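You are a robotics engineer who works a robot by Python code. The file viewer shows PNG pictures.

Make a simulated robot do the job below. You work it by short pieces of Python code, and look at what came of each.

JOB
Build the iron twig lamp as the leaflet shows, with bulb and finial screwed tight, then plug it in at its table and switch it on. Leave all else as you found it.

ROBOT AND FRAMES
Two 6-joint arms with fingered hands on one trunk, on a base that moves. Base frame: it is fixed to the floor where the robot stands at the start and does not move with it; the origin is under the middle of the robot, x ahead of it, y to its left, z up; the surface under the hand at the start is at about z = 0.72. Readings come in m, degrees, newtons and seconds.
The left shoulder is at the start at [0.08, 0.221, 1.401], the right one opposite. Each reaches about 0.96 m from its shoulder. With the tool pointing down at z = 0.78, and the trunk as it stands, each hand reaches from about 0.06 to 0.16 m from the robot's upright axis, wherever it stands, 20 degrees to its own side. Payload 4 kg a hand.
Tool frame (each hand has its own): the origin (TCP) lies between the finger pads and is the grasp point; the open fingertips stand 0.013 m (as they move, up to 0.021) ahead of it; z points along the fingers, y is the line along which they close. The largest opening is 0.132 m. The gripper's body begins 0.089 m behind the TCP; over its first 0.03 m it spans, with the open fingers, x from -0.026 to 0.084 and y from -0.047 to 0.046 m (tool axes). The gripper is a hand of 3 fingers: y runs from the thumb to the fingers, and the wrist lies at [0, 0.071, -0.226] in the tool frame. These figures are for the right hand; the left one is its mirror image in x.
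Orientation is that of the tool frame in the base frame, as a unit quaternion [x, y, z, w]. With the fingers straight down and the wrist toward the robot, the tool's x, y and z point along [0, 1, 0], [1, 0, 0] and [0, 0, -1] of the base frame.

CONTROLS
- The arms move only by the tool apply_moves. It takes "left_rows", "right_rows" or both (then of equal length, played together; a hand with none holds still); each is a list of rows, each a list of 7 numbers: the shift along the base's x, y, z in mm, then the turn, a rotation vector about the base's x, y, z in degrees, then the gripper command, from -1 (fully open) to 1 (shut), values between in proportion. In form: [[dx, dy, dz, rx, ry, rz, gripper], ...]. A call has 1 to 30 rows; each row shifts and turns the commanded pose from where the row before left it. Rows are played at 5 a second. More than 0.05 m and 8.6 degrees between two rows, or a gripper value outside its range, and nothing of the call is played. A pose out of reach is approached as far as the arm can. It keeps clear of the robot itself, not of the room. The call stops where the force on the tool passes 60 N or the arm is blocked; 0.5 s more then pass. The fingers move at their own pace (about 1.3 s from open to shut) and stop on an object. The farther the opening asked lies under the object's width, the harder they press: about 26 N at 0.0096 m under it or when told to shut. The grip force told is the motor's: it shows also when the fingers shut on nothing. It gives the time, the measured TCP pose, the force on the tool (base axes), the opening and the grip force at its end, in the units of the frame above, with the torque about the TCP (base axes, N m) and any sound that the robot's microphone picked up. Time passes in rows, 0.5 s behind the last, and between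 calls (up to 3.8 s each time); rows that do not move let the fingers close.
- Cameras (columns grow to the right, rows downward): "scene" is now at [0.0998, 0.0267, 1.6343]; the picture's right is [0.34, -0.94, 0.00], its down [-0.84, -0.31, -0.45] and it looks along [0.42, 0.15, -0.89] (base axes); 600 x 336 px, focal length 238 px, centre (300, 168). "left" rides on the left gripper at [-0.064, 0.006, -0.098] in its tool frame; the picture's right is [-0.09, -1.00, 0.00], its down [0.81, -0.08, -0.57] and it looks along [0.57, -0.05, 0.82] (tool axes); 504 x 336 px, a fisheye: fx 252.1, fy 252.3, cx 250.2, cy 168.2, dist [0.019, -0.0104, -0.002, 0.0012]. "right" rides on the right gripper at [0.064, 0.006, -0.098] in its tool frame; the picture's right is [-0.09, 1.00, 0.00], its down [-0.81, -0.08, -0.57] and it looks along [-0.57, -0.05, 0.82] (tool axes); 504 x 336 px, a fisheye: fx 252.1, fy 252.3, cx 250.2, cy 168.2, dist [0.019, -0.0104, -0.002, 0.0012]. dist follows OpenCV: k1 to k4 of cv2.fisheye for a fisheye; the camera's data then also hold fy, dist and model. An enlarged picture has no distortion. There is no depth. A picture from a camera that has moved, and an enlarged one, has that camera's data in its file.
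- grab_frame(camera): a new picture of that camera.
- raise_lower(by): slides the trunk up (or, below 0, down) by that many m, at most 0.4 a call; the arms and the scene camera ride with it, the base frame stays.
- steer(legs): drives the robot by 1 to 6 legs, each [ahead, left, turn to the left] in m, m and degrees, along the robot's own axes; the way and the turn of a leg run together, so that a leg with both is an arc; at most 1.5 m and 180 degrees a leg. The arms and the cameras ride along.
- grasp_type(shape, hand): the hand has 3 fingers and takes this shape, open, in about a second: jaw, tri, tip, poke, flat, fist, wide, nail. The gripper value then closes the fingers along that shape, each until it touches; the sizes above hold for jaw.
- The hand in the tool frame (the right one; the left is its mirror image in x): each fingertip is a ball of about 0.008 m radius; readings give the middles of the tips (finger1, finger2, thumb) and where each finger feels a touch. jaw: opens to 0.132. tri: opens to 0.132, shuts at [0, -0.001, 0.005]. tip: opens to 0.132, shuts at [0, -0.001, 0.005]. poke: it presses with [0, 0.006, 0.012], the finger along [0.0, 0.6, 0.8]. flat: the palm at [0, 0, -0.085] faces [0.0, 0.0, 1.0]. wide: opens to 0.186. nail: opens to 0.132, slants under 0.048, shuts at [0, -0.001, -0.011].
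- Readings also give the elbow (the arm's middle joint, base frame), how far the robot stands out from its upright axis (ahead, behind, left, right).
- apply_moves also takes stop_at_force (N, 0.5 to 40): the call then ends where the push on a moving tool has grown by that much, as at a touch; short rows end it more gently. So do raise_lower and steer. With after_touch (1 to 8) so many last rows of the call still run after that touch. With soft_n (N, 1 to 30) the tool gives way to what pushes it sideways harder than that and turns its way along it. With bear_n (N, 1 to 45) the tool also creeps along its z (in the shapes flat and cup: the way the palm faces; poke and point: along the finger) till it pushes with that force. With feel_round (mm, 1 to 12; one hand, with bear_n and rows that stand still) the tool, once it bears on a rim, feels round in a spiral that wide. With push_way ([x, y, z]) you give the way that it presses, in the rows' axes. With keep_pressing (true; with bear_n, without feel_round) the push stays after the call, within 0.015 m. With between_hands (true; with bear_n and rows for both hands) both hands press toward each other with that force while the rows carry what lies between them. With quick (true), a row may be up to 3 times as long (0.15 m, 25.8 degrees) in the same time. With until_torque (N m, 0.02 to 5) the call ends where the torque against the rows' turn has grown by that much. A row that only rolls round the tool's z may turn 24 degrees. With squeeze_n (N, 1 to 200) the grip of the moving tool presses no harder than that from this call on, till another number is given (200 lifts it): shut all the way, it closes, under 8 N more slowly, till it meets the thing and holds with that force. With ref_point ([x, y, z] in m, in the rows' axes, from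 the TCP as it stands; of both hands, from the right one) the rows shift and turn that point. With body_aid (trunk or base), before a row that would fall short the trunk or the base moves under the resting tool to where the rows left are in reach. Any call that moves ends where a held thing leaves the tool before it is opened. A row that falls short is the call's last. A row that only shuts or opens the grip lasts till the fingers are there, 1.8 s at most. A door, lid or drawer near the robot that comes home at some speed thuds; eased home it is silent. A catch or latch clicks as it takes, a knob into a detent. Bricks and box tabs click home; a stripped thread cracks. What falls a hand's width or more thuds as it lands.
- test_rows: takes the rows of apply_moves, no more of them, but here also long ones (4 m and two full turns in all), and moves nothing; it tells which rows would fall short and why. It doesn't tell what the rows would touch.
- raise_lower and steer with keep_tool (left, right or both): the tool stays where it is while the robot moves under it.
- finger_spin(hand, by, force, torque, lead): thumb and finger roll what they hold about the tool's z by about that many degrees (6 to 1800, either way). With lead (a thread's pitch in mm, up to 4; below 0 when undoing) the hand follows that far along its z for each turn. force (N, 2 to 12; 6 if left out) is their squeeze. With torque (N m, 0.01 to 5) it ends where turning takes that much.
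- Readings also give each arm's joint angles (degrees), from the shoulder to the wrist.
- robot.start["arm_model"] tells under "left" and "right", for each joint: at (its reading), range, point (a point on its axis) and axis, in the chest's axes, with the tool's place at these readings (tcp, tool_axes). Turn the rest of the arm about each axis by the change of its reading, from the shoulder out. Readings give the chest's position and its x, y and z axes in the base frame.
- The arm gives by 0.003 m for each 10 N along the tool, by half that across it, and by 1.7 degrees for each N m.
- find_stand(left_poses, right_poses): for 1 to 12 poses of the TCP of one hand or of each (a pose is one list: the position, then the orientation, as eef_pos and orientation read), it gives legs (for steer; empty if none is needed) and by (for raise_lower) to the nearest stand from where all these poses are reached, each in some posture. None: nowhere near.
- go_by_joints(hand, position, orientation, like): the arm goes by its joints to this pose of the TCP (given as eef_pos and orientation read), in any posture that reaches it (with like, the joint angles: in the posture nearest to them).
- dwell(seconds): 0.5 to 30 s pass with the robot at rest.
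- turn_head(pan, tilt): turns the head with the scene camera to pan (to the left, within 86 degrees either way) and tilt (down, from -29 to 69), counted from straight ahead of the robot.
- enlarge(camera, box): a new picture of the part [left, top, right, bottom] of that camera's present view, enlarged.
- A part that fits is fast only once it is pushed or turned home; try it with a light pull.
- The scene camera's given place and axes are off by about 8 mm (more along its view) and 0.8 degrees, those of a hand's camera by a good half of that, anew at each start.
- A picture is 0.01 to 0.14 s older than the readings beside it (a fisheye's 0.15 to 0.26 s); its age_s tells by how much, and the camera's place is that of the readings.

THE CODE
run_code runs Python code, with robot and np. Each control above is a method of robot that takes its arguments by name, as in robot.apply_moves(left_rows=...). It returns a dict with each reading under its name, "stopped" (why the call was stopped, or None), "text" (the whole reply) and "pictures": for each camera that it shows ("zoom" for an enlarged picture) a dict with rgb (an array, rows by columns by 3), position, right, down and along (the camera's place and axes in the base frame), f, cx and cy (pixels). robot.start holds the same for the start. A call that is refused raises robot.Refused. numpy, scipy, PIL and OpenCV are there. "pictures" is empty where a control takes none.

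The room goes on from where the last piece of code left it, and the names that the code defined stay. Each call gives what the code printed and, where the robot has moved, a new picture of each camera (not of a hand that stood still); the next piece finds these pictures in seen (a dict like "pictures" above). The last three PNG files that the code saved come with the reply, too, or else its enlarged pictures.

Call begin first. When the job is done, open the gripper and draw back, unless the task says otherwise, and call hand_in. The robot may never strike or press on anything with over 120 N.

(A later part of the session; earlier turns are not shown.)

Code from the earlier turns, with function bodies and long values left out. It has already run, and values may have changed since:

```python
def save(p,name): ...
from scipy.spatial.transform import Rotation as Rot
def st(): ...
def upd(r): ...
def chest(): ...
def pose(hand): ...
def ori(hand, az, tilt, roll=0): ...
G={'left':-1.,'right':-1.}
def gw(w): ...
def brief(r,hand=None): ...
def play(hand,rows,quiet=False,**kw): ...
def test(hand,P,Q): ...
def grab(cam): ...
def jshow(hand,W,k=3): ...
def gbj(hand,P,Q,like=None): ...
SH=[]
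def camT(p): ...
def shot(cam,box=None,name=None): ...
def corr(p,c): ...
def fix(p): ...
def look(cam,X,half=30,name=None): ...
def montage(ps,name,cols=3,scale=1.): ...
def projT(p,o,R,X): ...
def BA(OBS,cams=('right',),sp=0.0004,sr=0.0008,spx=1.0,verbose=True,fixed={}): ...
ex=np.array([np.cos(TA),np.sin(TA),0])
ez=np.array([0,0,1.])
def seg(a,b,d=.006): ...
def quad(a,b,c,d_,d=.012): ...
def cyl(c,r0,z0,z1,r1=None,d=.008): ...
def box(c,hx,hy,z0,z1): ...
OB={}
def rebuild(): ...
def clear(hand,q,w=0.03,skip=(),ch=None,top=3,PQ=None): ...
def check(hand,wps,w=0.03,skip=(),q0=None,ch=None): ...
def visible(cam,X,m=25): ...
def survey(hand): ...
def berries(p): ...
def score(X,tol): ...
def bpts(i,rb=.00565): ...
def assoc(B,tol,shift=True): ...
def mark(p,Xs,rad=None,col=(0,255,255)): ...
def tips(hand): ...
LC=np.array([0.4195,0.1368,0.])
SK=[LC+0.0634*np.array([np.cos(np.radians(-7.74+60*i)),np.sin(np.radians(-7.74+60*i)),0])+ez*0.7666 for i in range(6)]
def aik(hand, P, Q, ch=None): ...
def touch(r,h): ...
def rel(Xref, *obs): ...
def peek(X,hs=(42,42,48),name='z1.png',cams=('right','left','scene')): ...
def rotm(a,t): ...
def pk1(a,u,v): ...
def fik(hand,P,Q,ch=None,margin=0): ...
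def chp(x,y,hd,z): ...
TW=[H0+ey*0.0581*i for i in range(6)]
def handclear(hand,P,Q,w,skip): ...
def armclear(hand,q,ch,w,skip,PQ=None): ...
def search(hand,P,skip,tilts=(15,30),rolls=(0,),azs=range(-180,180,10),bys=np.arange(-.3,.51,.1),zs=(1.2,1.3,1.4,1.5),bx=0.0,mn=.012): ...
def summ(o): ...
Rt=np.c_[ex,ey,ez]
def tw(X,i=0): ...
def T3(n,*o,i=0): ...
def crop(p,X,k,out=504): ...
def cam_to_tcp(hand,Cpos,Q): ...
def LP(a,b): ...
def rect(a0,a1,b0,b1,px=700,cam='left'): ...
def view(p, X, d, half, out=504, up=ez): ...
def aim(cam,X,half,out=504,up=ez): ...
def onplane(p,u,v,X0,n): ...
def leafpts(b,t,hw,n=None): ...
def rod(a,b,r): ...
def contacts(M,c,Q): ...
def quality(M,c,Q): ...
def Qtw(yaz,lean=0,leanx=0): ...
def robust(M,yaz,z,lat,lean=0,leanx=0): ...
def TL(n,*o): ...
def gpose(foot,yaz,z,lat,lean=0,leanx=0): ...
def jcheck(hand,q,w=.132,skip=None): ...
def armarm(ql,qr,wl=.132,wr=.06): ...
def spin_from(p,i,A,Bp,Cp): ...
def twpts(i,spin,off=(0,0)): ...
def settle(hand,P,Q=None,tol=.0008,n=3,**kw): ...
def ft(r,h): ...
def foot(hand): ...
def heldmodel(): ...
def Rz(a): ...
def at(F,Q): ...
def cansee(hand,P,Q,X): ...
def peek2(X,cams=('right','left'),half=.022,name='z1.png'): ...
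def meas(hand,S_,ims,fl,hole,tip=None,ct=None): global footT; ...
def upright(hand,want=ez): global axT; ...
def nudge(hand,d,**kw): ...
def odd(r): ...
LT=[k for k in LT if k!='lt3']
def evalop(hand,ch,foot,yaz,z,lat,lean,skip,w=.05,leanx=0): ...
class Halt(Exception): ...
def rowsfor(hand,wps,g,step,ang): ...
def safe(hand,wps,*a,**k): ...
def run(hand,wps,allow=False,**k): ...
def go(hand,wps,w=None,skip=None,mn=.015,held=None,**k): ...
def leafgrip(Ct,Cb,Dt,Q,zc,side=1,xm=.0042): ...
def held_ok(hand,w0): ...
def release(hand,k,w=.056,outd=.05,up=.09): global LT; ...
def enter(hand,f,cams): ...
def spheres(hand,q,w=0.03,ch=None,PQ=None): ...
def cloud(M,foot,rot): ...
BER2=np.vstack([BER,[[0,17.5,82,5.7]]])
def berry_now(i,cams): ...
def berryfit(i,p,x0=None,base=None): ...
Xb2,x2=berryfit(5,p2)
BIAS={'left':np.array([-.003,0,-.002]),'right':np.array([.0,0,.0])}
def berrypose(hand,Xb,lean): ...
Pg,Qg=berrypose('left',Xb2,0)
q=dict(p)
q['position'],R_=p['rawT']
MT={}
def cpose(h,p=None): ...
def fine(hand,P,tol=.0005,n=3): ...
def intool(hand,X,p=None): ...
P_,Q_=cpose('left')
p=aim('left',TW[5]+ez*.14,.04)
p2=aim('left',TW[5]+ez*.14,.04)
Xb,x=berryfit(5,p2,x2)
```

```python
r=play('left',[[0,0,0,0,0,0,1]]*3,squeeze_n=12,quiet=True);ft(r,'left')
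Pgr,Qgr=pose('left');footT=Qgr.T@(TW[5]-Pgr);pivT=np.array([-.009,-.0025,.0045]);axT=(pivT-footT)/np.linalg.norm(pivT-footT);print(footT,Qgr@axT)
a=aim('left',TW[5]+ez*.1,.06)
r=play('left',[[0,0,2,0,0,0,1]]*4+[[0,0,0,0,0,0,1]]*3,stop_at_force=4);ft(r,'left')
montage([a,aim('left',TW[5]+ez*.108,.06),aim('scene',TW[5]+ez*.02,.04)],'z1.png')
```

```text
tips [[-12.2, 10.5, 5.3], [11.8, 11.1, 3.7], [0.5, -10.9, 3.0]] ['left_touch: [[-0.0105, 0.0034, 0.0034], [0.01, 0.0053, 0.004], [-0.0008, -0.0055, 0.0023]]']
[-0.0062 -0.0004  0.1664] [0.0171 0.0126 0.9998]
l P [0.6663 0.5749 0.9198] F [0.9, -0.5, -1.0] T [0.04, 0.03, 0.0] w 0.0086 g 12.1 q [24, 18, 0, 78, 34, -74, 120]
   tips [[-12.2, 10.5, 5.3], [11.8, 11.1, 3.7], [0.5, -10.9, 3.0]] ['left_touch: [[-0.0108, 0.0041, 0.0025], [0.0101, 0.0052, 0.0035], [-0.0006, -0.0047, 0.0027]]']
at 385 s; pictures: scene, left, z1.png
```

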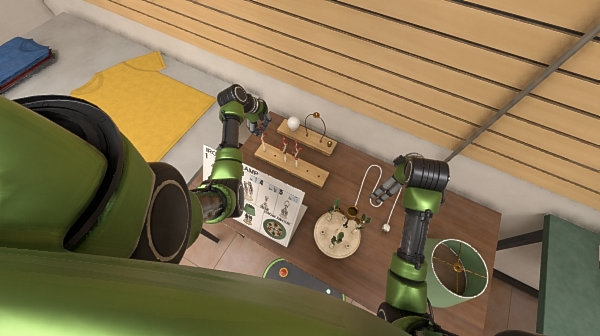

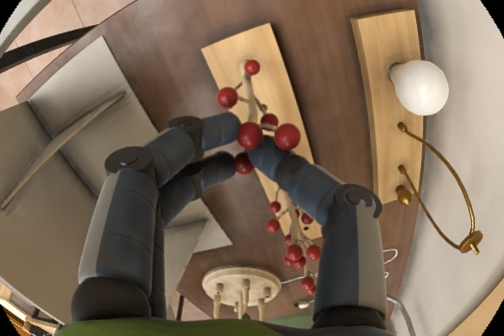

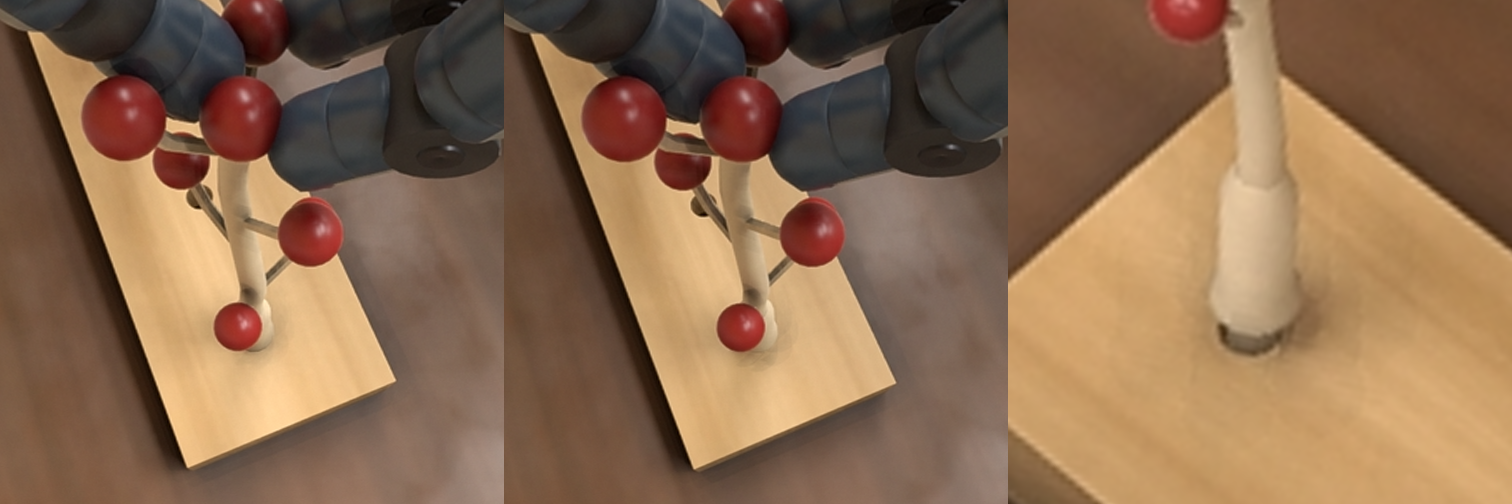

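```python
Qr=pose('right')[1]
go('right',[((0.56,-0.07,0.99),Rz(-8)@Qr)],w=.132,quiet=True)
del OB['tw5'];rebuild()
r=play('left',[[0,0,2.5,0,0,0,1]]*5+[[0,0,5,0,0,0,1]]*4,stop_at_force=4);ft(r,'left');held_ok('left',.008)
S_=SK[0];yaz_now=np.degrees(np.arctan2(*(Rt.T@Qgr[:,1])[1::-1]));Qp=Rz(103-yaz_now)@upright('left')
def heldmodel(): return np.array([[*(footT+axT*h),r_] for h,r_ in [(-.016,.004),(0,.007),(.03,.008),(.06,.01),(.085,.022),(.12,.022),(.14,.022),(.165,.022)]])
wps=[at(TW[5]+ez*.08-ex*.03,Qgr),at(TW[4]+ez*.11-ex*.065,Qgr),at([.575,.33,.86],Rz(-15)@Qgr),at([.56,.17,.83],Qp),at([.52,.125,.805],Qp),at(S_+ez*.027,Qp)]
r=go('left',wps,held=heldmodel(),mn=.004,step=.015,ang=3);ft(r,'left')
upd(robot.dwell(seconds=.5))
ims=peek2(S_+ez*.015,cams=('left','right','scene'),half=.025)
```

```text
clear (0.065, 'stem', 'tip', 0, 1, 11) arm-arm 0.346 end q [10, -5, 0, 118, 0, -72, -160] held 
  err mm [-0.9 -0.6  0.7] deg [0.21 0.11 0.05]
l P [0.6639 0.5749 0.9533] F [0.0, 0.5, -1.5] T [-0.02, -0.01, -0.01] w 0.0086 g 11.6 q [24, 18, 0, 84, 34, -79, 123]
   tips [[-12.2, 10.5, 5.3], [11.8, 11.1, 3.7], [0.5, -10.9, 3.0]] ['left_touch: [[-0.0111, 0.0041, 0.0028], [0.0097, 0.0047, 0.0042], [-0.0013, -0.0051, 0.0036]]']
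axis [0.0163 0.0099 0.9998] turn deg 1.0950514586229736
clear (0.012, 'stem', 'fing', 5, 3, 3) arm-arm 0.09 end q [-34, 0, 0, 107, 30, -80, 131] held (0.009, 'base', 5, 3)
l P [0.4747 0.1305 0.9594] F [1.0, 0.3, -1.3] T [0.0, -0.01, 0.02] w 0.0088 g 11.9 q [-34, 0, 0, 108, 30, -80, 131]
  err mm [ 1.7  0.6 -0.4] deg [-0.12  0.09  0.03]
   tips [[-12.2, 10.5, 5.3], [12.0, 10.4, 3.9], [0.5, -10.9, 3.0]] ['left_touch: [[-0.0103, 0.0041, 0.0027], [0.0092, 0.005, 0.0031], [-0.0001, -0.0047, 0.0025]]']
at 400 s; pictures: scene, right, left, z1.png
```

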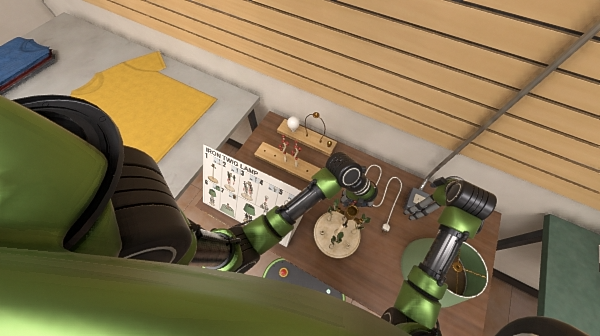

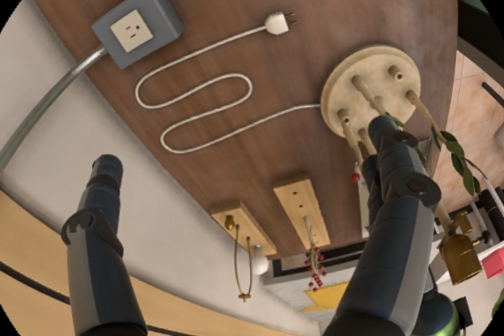

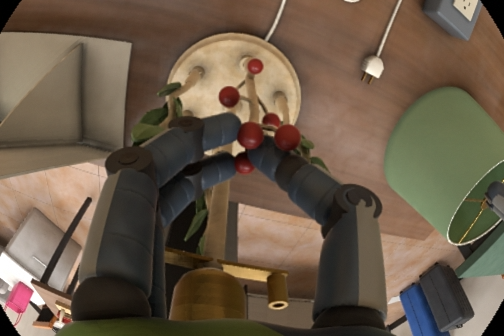

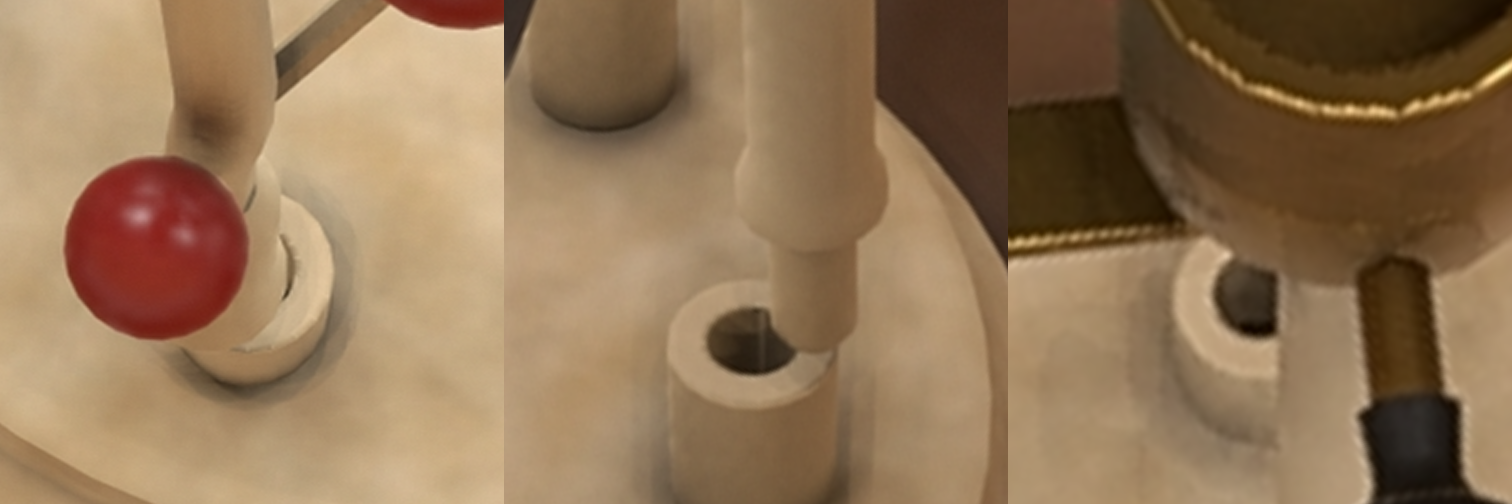

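```python
cams=('left','right')
f=meas('left',S_,ims[:2],[(207,274),(308,186)],[(250,271),(249,341)])
Qp=upright('left')
go('left',[at(S_+ez*.022,Qp)],mn=.003,step=.004,ang=1,stop_at_force=3)
upd(robot.dwell(seconds=.5))
ims=peek2(S_+ez*.012,cams=('left','right','scene'))
```

```text
flange [ 6.05 -2.89 26.19] [0.01 0.01]
hole abs [-0.0004 -0.0003  0.0023]
footT [-0.0062 -0.0004  0.1664] -> [-0.0113 -0.0043  0.1687]
axis [-0.0299  0.023   0.9993] turn deg 2.161159052731504
clear (0.013, 'stem', 'fing', 0, 1, 1) arm-arm 0.092 end q [-33, 1, 0, 106, 31, -82, 132] held 
l P [0.4734 0.1296 0.9568] F [0.0, -0.4, -0.7] T [0.03, 0.01, -0.02] w 0.0088 g 12.5 q [-34, 1, 0, 107, 30, -81, 132]
  err mm [ 0.2 -0.2 -0.6] deg [-0.01 -0.38  0.11]
at 401 s; pictures: scene, z1.png
```

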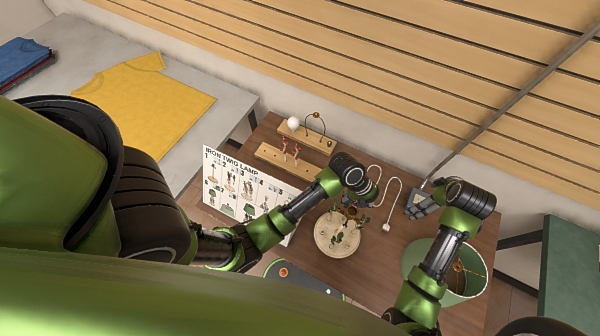

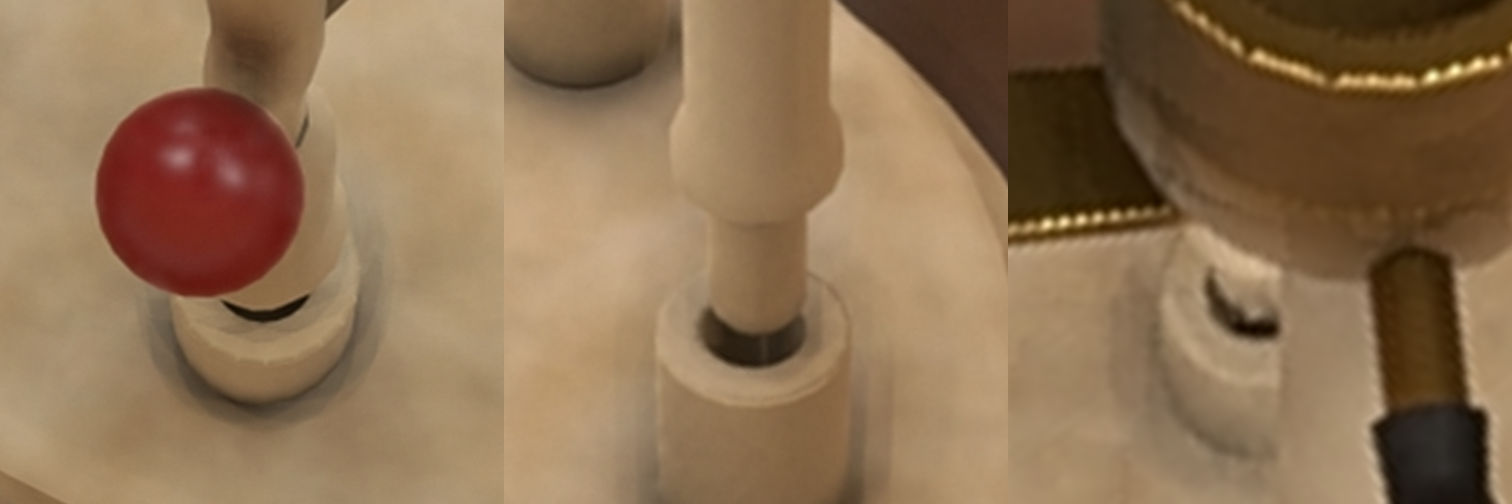

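```python
f=meas('left',S_,ims[:2],[(260,226),(253,145)],[(265,271),(248,328)])
ims=enter('left',f,('left','right','scene'))
```

```text
flange [ 0.65 -0.27 23.55] [0.2 0.2]
hole abs [-0.0006  0.0011  0.001 ]
footT [-0.0113 -0.0043  0.1687] -> [-0.0109 -0.0043  0.1687]
l P [0.4724 0.1295 0.9549] F [0.3, 0.0, 1.0] T [0.01, 0.0, -0.02] w 0.0078 g 12.3 q [-34, 1, 0, 106, 30, -81, 132]
STOPPED: stopped in row 3 (left hand): the force on the tool changed by as much as was asked; the commanded pose now lies on the row's line, as far along as the tool got
   tips [[-12.2, 10.5, 5.3], [12.2, 9.9, 3.7], [0.5, -10.9, 3.0]] ['left_touch: [[-0.0115, 0.0046, 0.003], [0.0088, 0.0046, 0.0038], [-0.0011, -0.0061, 0.003]]']
   ! ["stopped in row 3 (left hand): the force on the tool changed by as much as was asked; the commanded pose now lies on the row's line, as far along as the tool got"]
at 403 s; pictures: scene, z1.png
```

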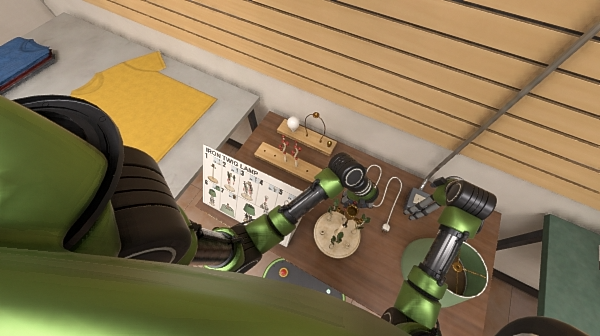

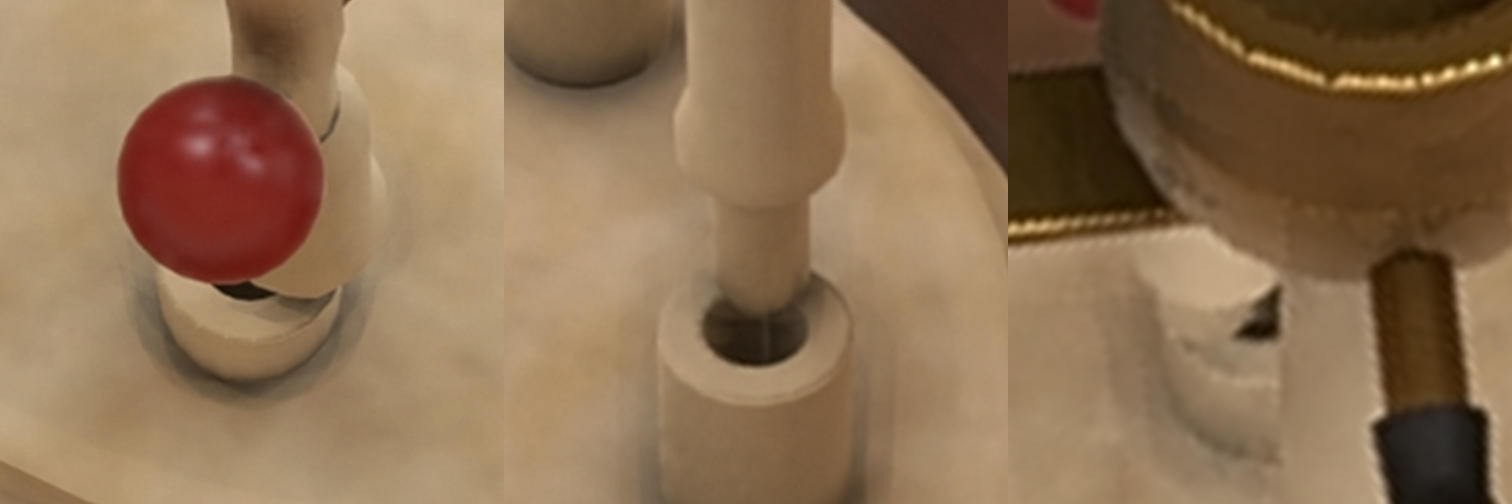

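```python
f=meas('left',S_,ims[:2],[(300,212),(256,130)],[(250,250),(250,327)])
nudge('left',[0,0,2],quiet=True)
Qp=upright('left')
go('left',[at(S_+ez*.0225,Qp)],mn=.003,step=.004,ang=1,stop_at_force=3)
upd(robot.dwell(seconds=1));ft(st(),'left')
ims=peek2(S_+ez*.012,cams=('left','right','scene'))
```

```text
flange [ 0.06  4.29 20.67] [0.02 0.02]
hole abs [-0.001  -0.0005  0.0031]
footT [-0.0109 -0.0043  0.1687] -> [-0.0118  0.0002  0.1695]
axis [-0.005  -0.0277  0.9996] turn deg 1.6147794394083517
clear (0.015, 'stem', 'fing', 0, 1, 1) arm-arm 0.093 end q [-33, 1, 0, 107, 32, -81, 131] held 
l P [0.473  0.13   0.9578] F [0.1, 0.3, -0.5] T [-0.03, -0.01, -0.03] w 0.0078 g 12.5 q [-33, 0, 0, 107, 31, -81, 132]
  err mm [-0.2  0.1 -1. ] deg [ 0.32 -0.12  0.01]
   tips [[-12.2, 10.5, 5.3], [12.2, 9.9, 3.7], [0.5, -10.9, 3.0]] ['left_touch: [[-0.0108, 0.0043, 0.0033], [0.0088, 0.0051, 0.0038], [0.0001, -0.0063, 0.0028]]']
at 406 s; pictures: scene, left, z1.png
```

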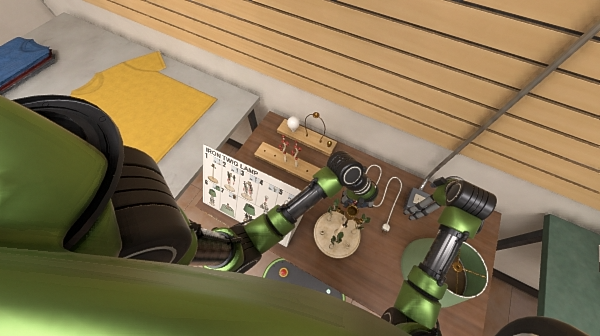

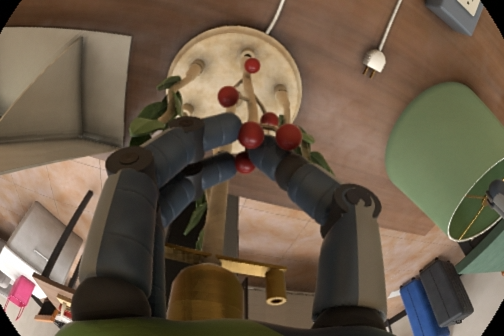

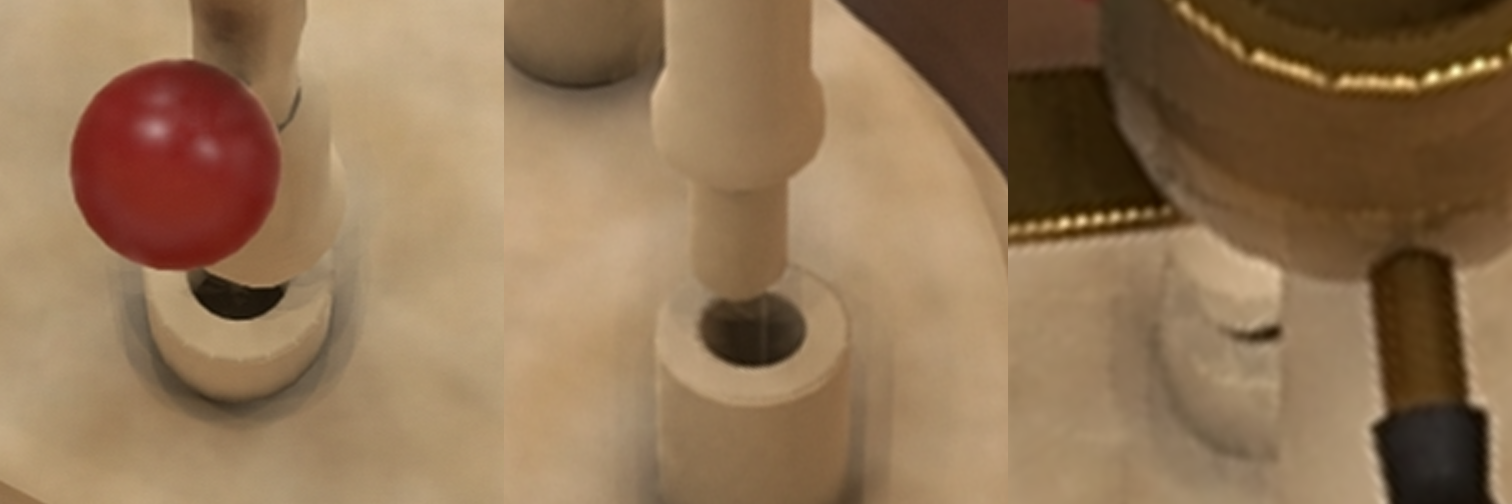

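```python
f=meas('left',S_,ims[:2],[(258,200),(234,112)],[(238,269),(248,328)])
nudge('left',[-f[0]*1000,-f[1]*1000,-2.0],quiet=True);upd(robot.dwell(seconds=.5))
ims=peek2(S_+ez*.012,cams=('left','right','scene'))
```

```text
flange [-1.25  1.51 25.59] [0.13 0.13]
hole abs [-0.0001 -0.0013  0.0035]
footT [-0.0118  0.0002  0.1695] -> [-0.0106  0.0007  0.1675]
at 407 s; pictures: scene, z1.png
```

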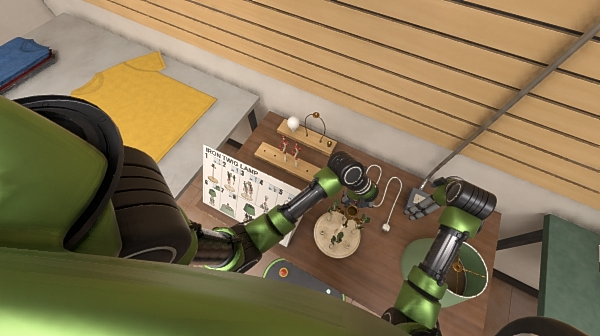

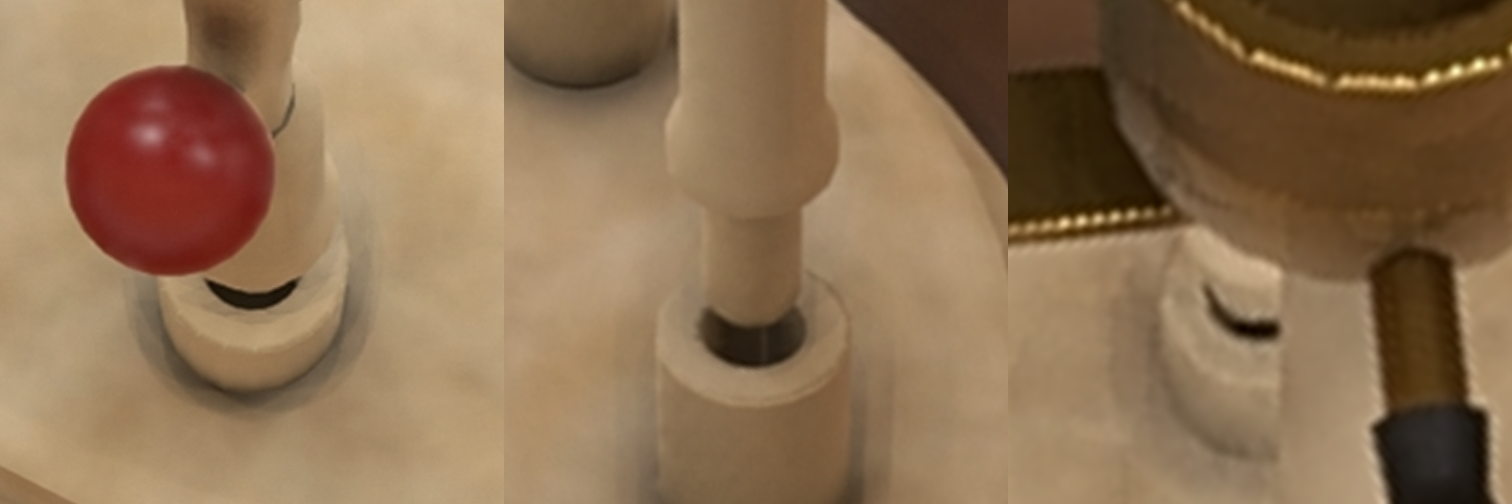

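```python
f=meas('left',S_,ims[:2],[(252,206),(248,140)],[(253,259),(248,328)])
r=play('left',[[0,0,-1,0,0,0,1]]*6,stop_at_force=1.5);odd(r)
ims=peek2(S_+ez*.012,cams=('left','right','scene'))
```

```text
flange [ 0.11 -0.04 23.91] [0.11 0.11]
hole abs [-0.0008 -0.0002  0.0025]
footT [-0.0106  0.0007  0.1675] -> [-0.011  -0.0002  0.1682]
l P [0.4734 0.1283 0.9542] F [0.1, 0.0, -0.8] T [0.03, 0.0, -0.02] w 0.0088 g 12.1 q [-34, 1, 0, 106, 31, -80, 132]
STOPPED: stopped in row 6 (left hand): the force on the tool changed by as much as was asked; the commanded pose now lies on the row's line, as far along as the tool got
   ! ["stopped in row 6 (left hand): the force on the tool changed by as much as was asked; the commanded pose now lies on the row's line, as far along as the tool got"]
at 409 s; pictures: scene, left, z1.png
```

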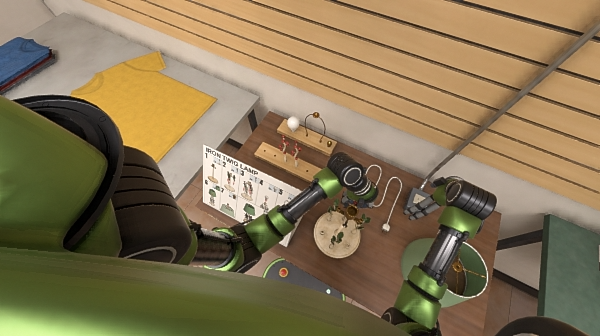

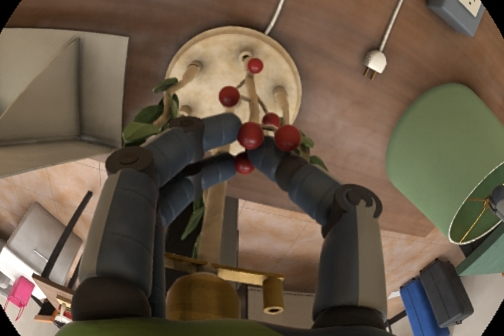

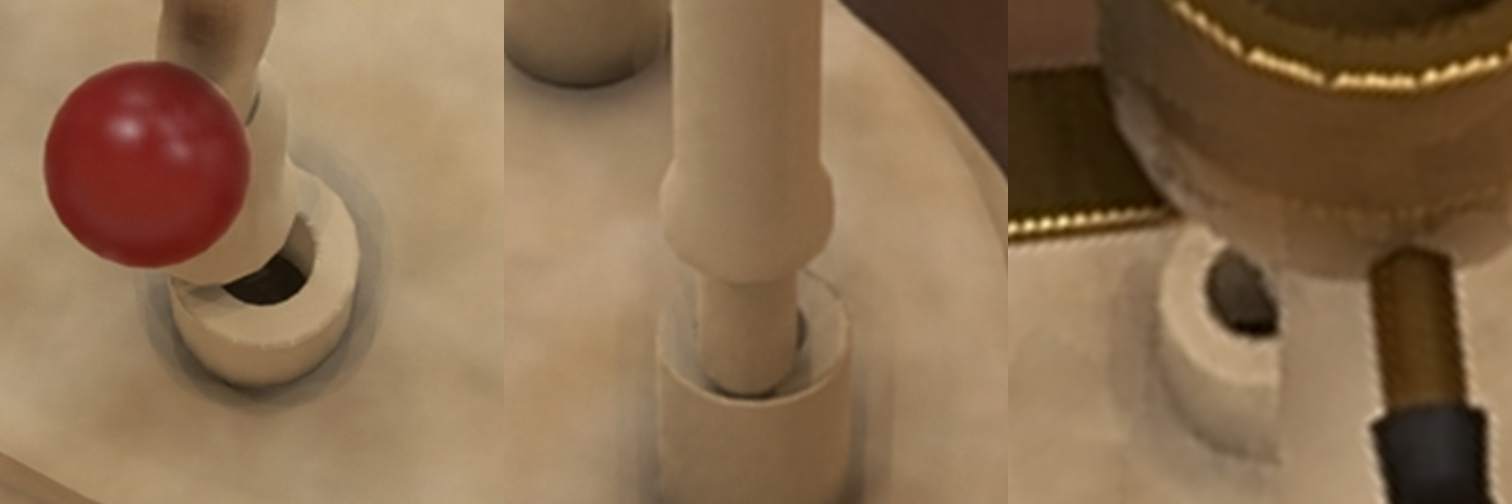

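```python
f=meas('left',S_,ims[:2],[(213,200),(244,206)],[(264,254),(248,328)])
d=-f[:2]*1000;L=np.linalg.norm(d);d/=L;n=int((L+1.0)/.4)
z0=pose('left')[0][2]
r=play('left',[[0,0,0,0,0,0,1]]*3+[[d[0]*.4,d[1]*.4,0,0,0,0,1]]*n+[[0,0,0,0,0,0,1]]*3,bear_n=1.2);odd(r);print((pose('left')[0][2]-z0)*1000);ft(r,'left')
ims=peek2(S_+ez*.012,cams=('left','right','scene'))
```

```text
flange [ 0.13 -4.38 20.31] [0.01 0.01]
hole abs [-0.0012  0.0006  0.0017]
footT [-0.011  -0.0002  0.1682] -> [-0.011  -0.0034  0.1692]
l P [0.4746 0.1338 0.9546] F [0.5, -1.0, 1.8] T [-0.04, 0.05, 0.04] w 0.0079 g 12.0 q [-33, 0, 0, 107, 32, -81, 131]
0.39999999999995595
   tips [[-12.2, 10.5, 5.3], [12.2, 9.9, 3.7], [0.5, -10.9, 3.0]] ['left_touch: [[-0.0112, 0.0045, 0.0039], [0.0091, 0.0054, 0.0035], [-0.0007, -0.0056, 0.0033]]']
at 413 s; pictures: scene, left, z1.png
```

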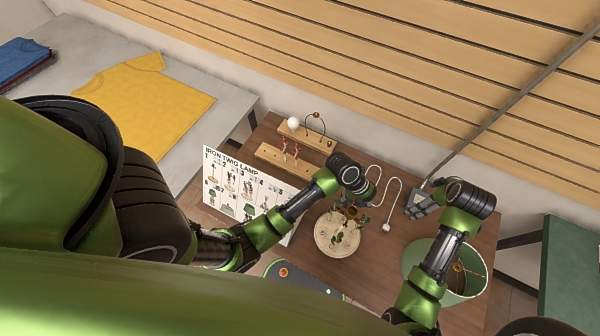

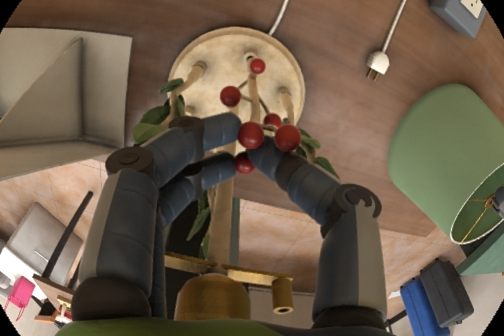

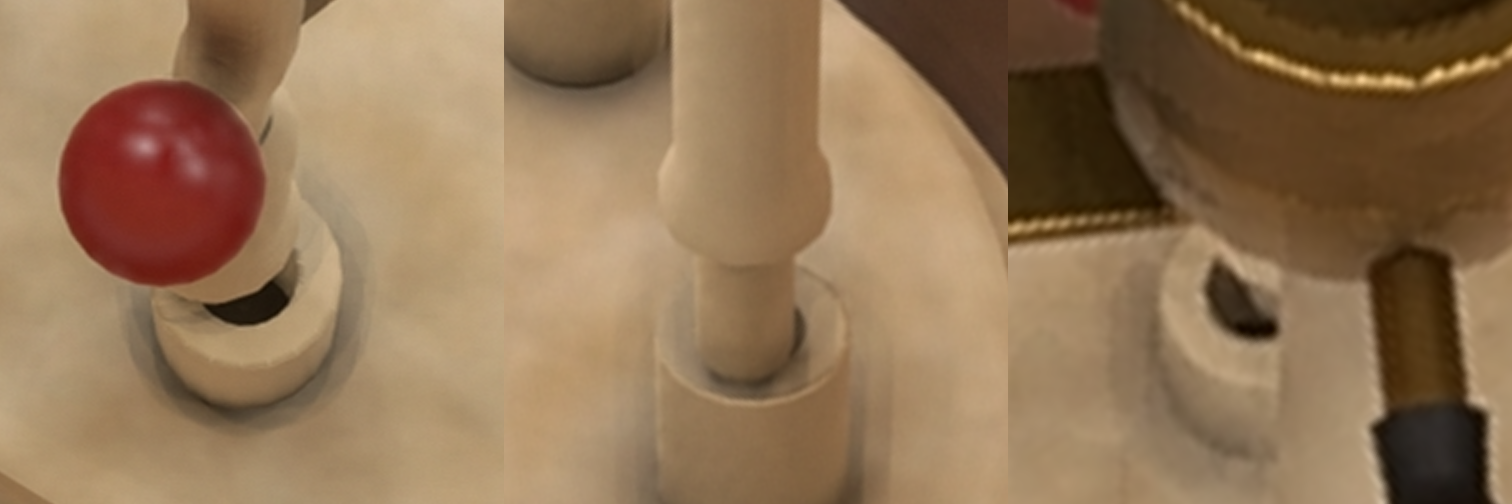

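```python
f=meas('left',S_,ims[:2],[(215,219),(241,189)],[(248,277),(248,328)])
d=-f[:2]*1000;L=np.linalg.norm(d);d/=L;n=int((L+1.0)/.3)
z0=pose('left')[0][2]
r=play('left',[[d[0]*.3,d[1]*.3,0,0,0,0,1]]*n+[[0,0,0,0,0,0,1]]*4,bear_n=1.2);odd(r);print((pose('left')[0][2]-z0)*1000);ft(r,'left')
ims=peek2(S_+ez*.012,cams=('left','right','scene'))
```

```text
flange [-0.18 -2.89 20.78] [0.11 0.11]
hole abs [-0.     -0.0003  0.0023]
footT [-0.011  -0.0034  0.1692] -> [-0.0091 -0.0072  0.1692]
l P [0.4743 0.1366 0.9486] F [0.0, -0.5, -0.9] T [-0.04, -0.03, 0.01] w 0.0078 g 12.0 q [-32, 0, 0, 106, 32, -80, 130]
-6.000000000000005
   tips [[-12.2, 10.5, 5.3], [12.2, 9.9, 3.7], [0.5, -10.9, 3.0]] ['left_touch: [[-0.0112, 0.0042, 0.0042], [0.0091, 0.0049, 0.0036], [-0.0011, -0.0054, 0.0036]]']
at 416 s; pictures: scene, left, z1.png
```

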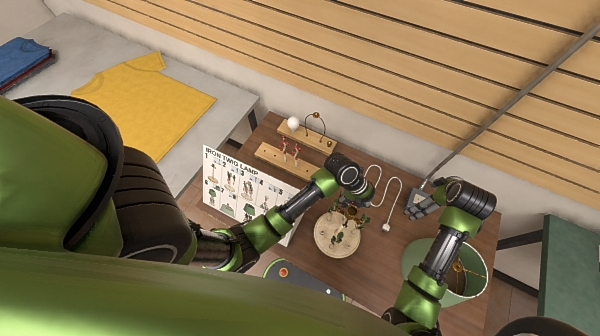

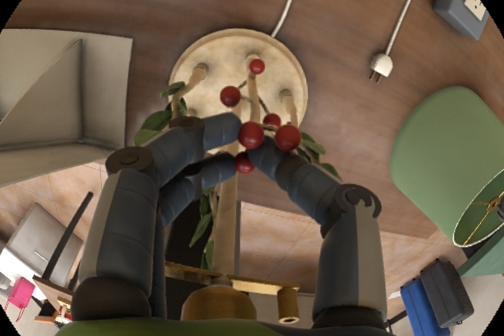

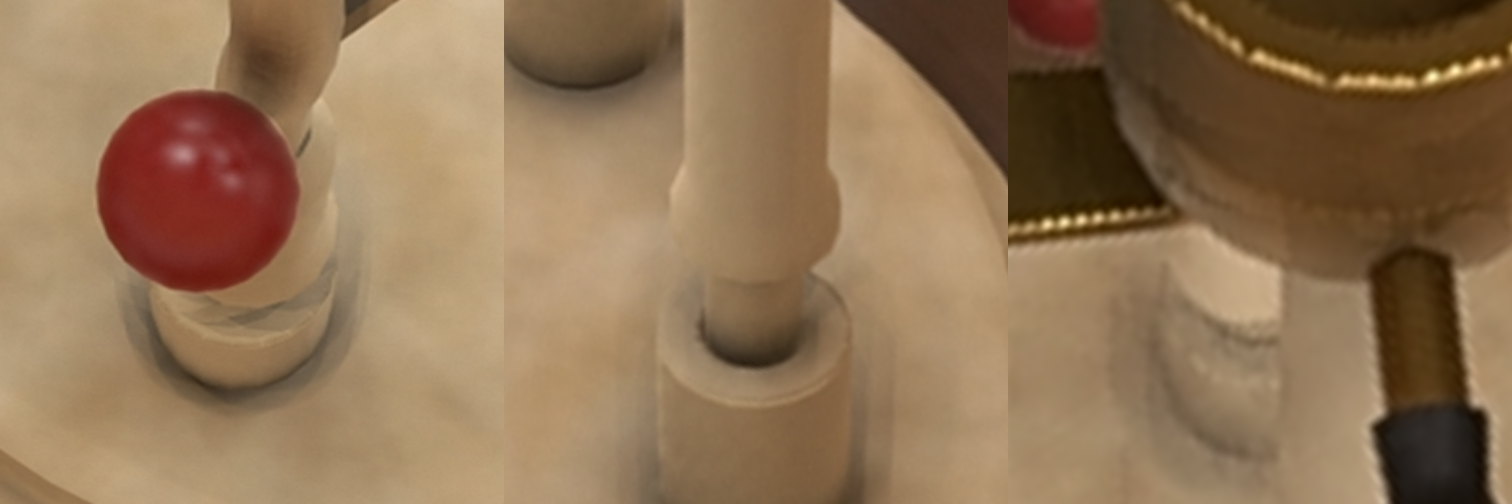

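```python
def plumb(hand):
    P_,Q_=pose(hand);d=(S_-(P_+Q_@pivT))*1000;print('plumb',d[:2])
    play(hand,[[d[0]/4,d[1]/4,-.3,0,0,0,1]]*4,quiet=True,stop_at_force=4)
plumb('left')
r=play('left',[[0,0,-1.5,0,0,0,1]]*5+[[0,0,-.7,0,0,0,1]]*16,stop_at_force=6);odd(r);ft(r,'left')
ims=peek2(S_+ez*.012,cams=('left','right','scene'))
```

```text
plumb [-1.1246 -6.7103]
l P [0.4732 0.1312 0.9347] F [1.1, 0.6, 0.2] T [0.0, 0.04, -0.01] w 0.0077 g 12.1 q [-33, 0, 0, 104, 32, -78, 130]
STOPPED: stopped in row 16 (left hand): the force on the tool changed by as much as was asked; the commanded pose now lies on the row's line, as far along as the tool got
heard snap
   ! ['heard: snap', "stopped in row 16 (left hand): the force on the tool changed by as much as was asked; the commanded pose now lies on the row's line, as far along as the tool got"]
   tips [[-12.4, 10.2, 4.6], [12.2, 9.9, 3.7], [0.5, -10.9, 3.0]] ['left_touch: [[-0.0103, 0.0042, 0.003], [0.0092, 0.0051, 0.0035], [-0.001, -0.005, 0.003]]']
at 421 s; pictures: scene, left, z1.png
```

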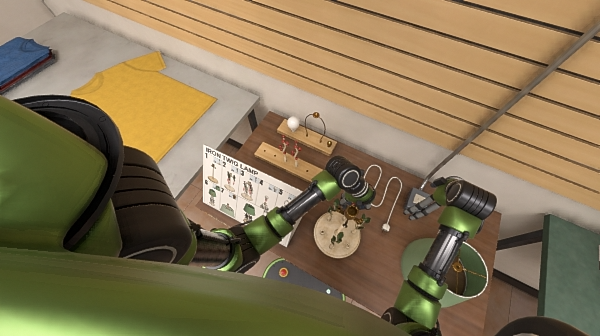

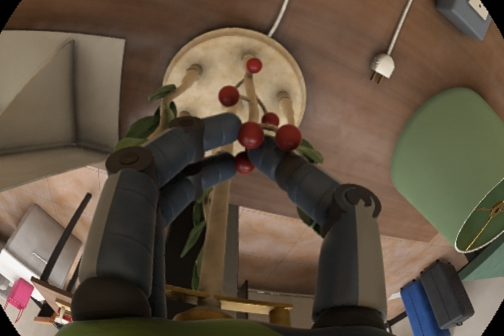

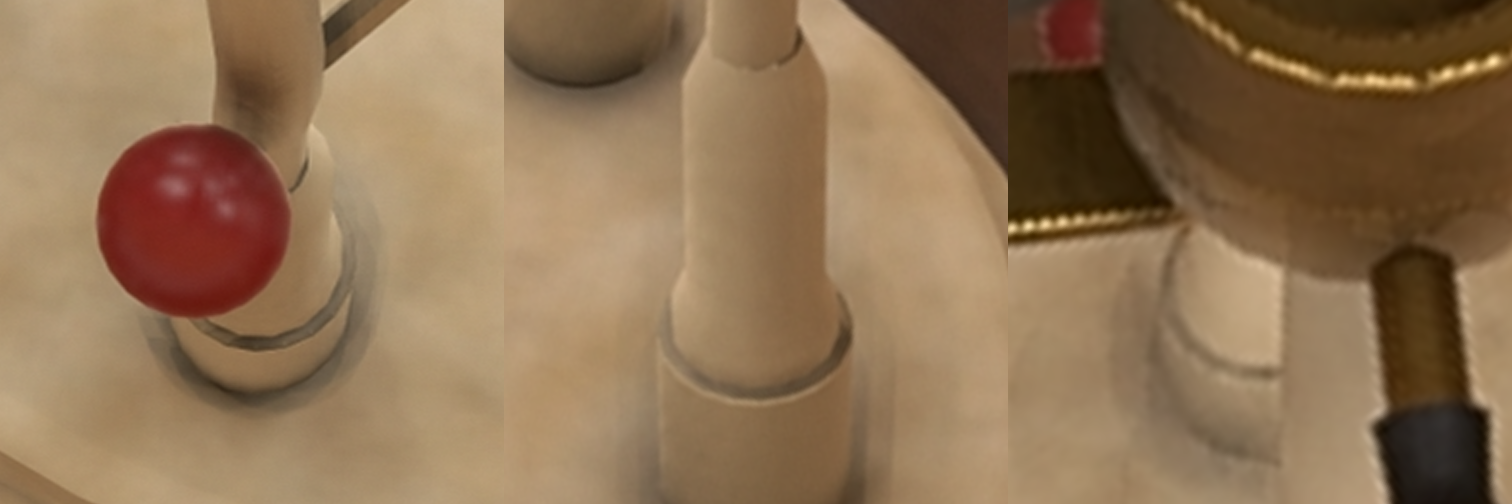

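```python
def release_b(hand,k,w=.02):
    global LT
    P_,Q_=pose(hand);yaz=np.degrees(np.arctan2(Q_[1,1],Q_[0,1]))
    r=play(hand,[[0,0,0,0,0,0,gw(.014)]]*2+[[0,0,0,0,0,0,gw(w)]]*3,quiet=True);odd(r)
    out=(SK[k]-LC)*[1,1,0];out/=np.linalg.norm(out)
    r=go(hand,[(P_+ez*.028,Q_),(P_+ez*.045+out*.04,Q_),(P_+ez*.08+out*.06,Q_)],mn=-.002,step=.006,stop_at_force=3);odd(r)
    OB['lt%d'%k]=cloud(BER2,SK[k],yaz-180);LT=[x for x in LT if x!='lt%d'%k];rebuild()
release_b('left',0)
for bx,by,zc in [(.04,.36,1.50),(.02,.38,1.50)]:
    ch=chp(bx,by,0,zc);print('--',bx,by)
    print('R pick2',evalop('right',ch,TW[2],177,161.5,6.7,0,LT+['tw2'],.028))
    for y_ in (140,150,160): print('R s4',y_,evalop('right',ch,SK[4],y_,161.5,6.7,0,LT,.02))
    for y_ in (177,182): print('L pick3',y_,evalop('left',ch,TW[3],y_,161.5,6.7,0,LT+['tw3','tw2'],.028))
    for y_ in (190,200,210): print('L s2',y_,evalop('left',ch,SK[2],y_,161.5,6.7,0,LT,.02))
save(aim('right',LC+ez*.88,.15),'z1.png')
```

```text
clear (0.009, 'lt1', 'fing', 0, 1, 2) arm-arm 0.092 end q [-29, 11, 0, 104, 33, -89, 132] held 
l P [0.5311 0.1233 1.0151] F [0.0, 0.3, 0.1] T [-0.01, 0.02, -0.02] w 0.0211 g 0.0 q [-30, 11, 0, 105, 32, -89, 133]
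  err mm [-1.6  0.2  0.4] deg [0. 0. 0.]
-- 0.04 0.36
R pick2 ([-31, 26, 0, 63, -29, -60, -131], [(0.028, 'tw3', 'tip'), (0.105, 'stem', 'elbow')])
R s4 140 ([1, -26, 0, 124, -30, -71, -131], [(0.008, 'lt3', 'fing'), (0.012, 'stem', 'fing')])
R s4 150 ([4, -27, 0, 125, -23, -65, -143], [(0.013, 'lt3', 'fing'), (0.017, 'stem', 'fing')])
R s4 160 ([7, -28, 0, 126, -15, -60, -156], [(0.017, 'lt3', 'fing'), (0.017, 'stem', 'fing')])
L pick3 177 None
L pick3 182 None
L s2 190 ([-62, 10, 0, 90, -36, -82, -116], [(-0.0, 'stem', 'fing'), (0.009, 'lt1', 'fing')])
L s2 200 ([-62, 12, 0, 87, -38, -88, -107], [(0.006, 'stem', 'fing'), (0.01, 'lt3', 'fing')])
L s2 210 ([-63, 14, 0, 85, -40, -93, -99], [(0.004, 'stem', 'fing'), (0.006, 'lt3', 'fing')])
-- 0.02 0.38
R pick2 ([-28, 27, 0, 61, -28, -58, -133], [(0.028, 'tw3', 'tip'), (0.106, 'harp', 'fing')])
R s4 140 ([6, -23, 0, 122, -27, -70, -136], [(0.008, 'lt3', 'fing'), (0.012, 'stem', 'fing')])
R s4 150 ([8, -24, 0, 123, -20, -64, -148], [(0.013, 'lt3', 'fing'), (0.017, 'stem', 'fing')])
R s4 160 ([11, -24, 0, 123, -12, -61, -162], [(0.017, 'lt3', 'fing'), (0.017, 'stem', 'fing')])
L pick3 177 None
L pick3 182 ([-15, 20, 0, 72, -8, -53, -167], [(0.103, 'leaflet', 'fore'), (0.106, 'harp', 'fing')])
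L s2 190 ([-61, 14, 0, 84, -36, -80, -116], [(-0.0, 'stem', 'fing'), (0.009, 'lt1', 'fing')])
L s2 200 ([-61, 16, 0, 81, -38, -86, -107], [(0.006, 'stem', 'fing'), (0.01, 'lt3', 'fing')])
L s2 210 ([-62, 18, 0, 79, -40, -91, -99], [(0.004, 'stem', 'fing'), (0.006, 'lt3', 'fing')])
at 428 s; pictures: scene, left, z1.png
```

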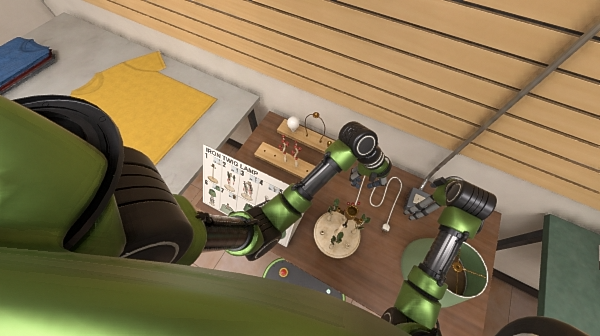

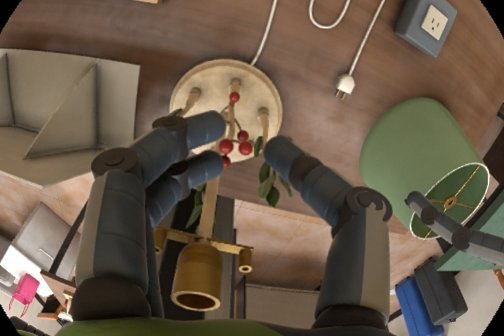

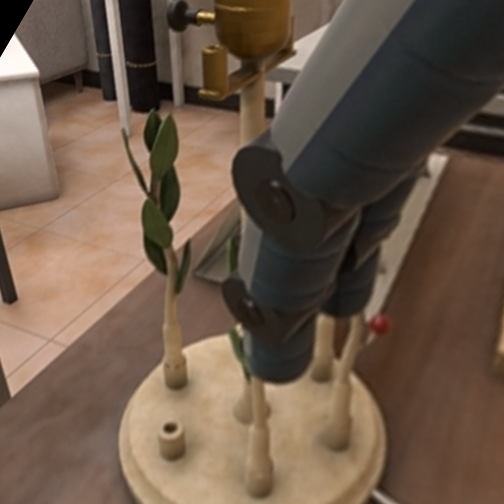

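```python
def drive(dx,dy,dz=0,mn=.03):
    c,_=chest();hd=st()['robot x, y, heading'][2]
    cs=[min(clear(h,st()[h+'_joint angles'],st()[h+'_width'],LT,chp(c[0]+dx*t,c[1]+dy*t,hd,c[2]+(max(dz,0) if t<1.01 else dz)),1)[0] for h in('left','right')) for t in list(np.linspace(0,1,12))+[1.02]];print('drive clear',min(cs))
    if min(cs)[0]<mn: raise Halt('drive not safe')
    if dz>0: upd(robot.raise_lower(by=dz))
    a=np.radians(hd);r=upd(robot.steer(legs=[[dx*np.cos(a)+dy*np.sin(a),-dx*np.sin(a)+dy*np.cos(a),0]]));odd(r)
    if dz<0: r=upd(robot.raise_lower(by=dz))
    print(r['robot x, y, heading'],r['chest position']);brief(r)
Ql=pose('left')[1];Qr=pose('right')[1]
go('left',[((0.56,0.16,1.10),ori('left',20,75)),((0.60,0.33,1.13),ori('left',30,65))],quiet=True)
go('right',[((0.60,-0.02,1.10),Qr)],w=.132,g=gw(.03),quiet=True)
drive(-.04,.19,.01)
```

```text
clear (0.072, 'stem', 'fing', 0, 1, 8) arm-arm 0.11 end q [-11, 5, 0, 130, 16, -90, 128] held 
  err mm [-0.1  0.3 -0.8] deg [-0.06  0.13 -0.44]
clear (0.106, 'lt5', 'tip', 0, 1, 10) arm-arm 0.241 end q [1, 7, 0, 123, -5, -91, -154] held 
  err mm [ 0.1  0.8 -0.8] deg [0. 0. 0.]
drive clear (0.106, 'stem', 'fing')
[0.0285, 0.3793, -0.1] [0.0345, 0.3814, 1.5007]
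l P [0.5613 0.5223 1.1382] F [0.1, 0.5, 0.9] T [0.02, 0.01, 0.0] w 0.0211 g 0.0 q [-11, 5, 0, 130, 16, -91, 128]
r P [0.5602 0.173  1.1083] F [0.3, 0.6, 0.0] T [-0.03, 0.03, 0.02] w 0.0288 g 0.1 q [1, 7, 0, 124, -5, -91, -154]
at 436 s; pictures: scene, right, left
```

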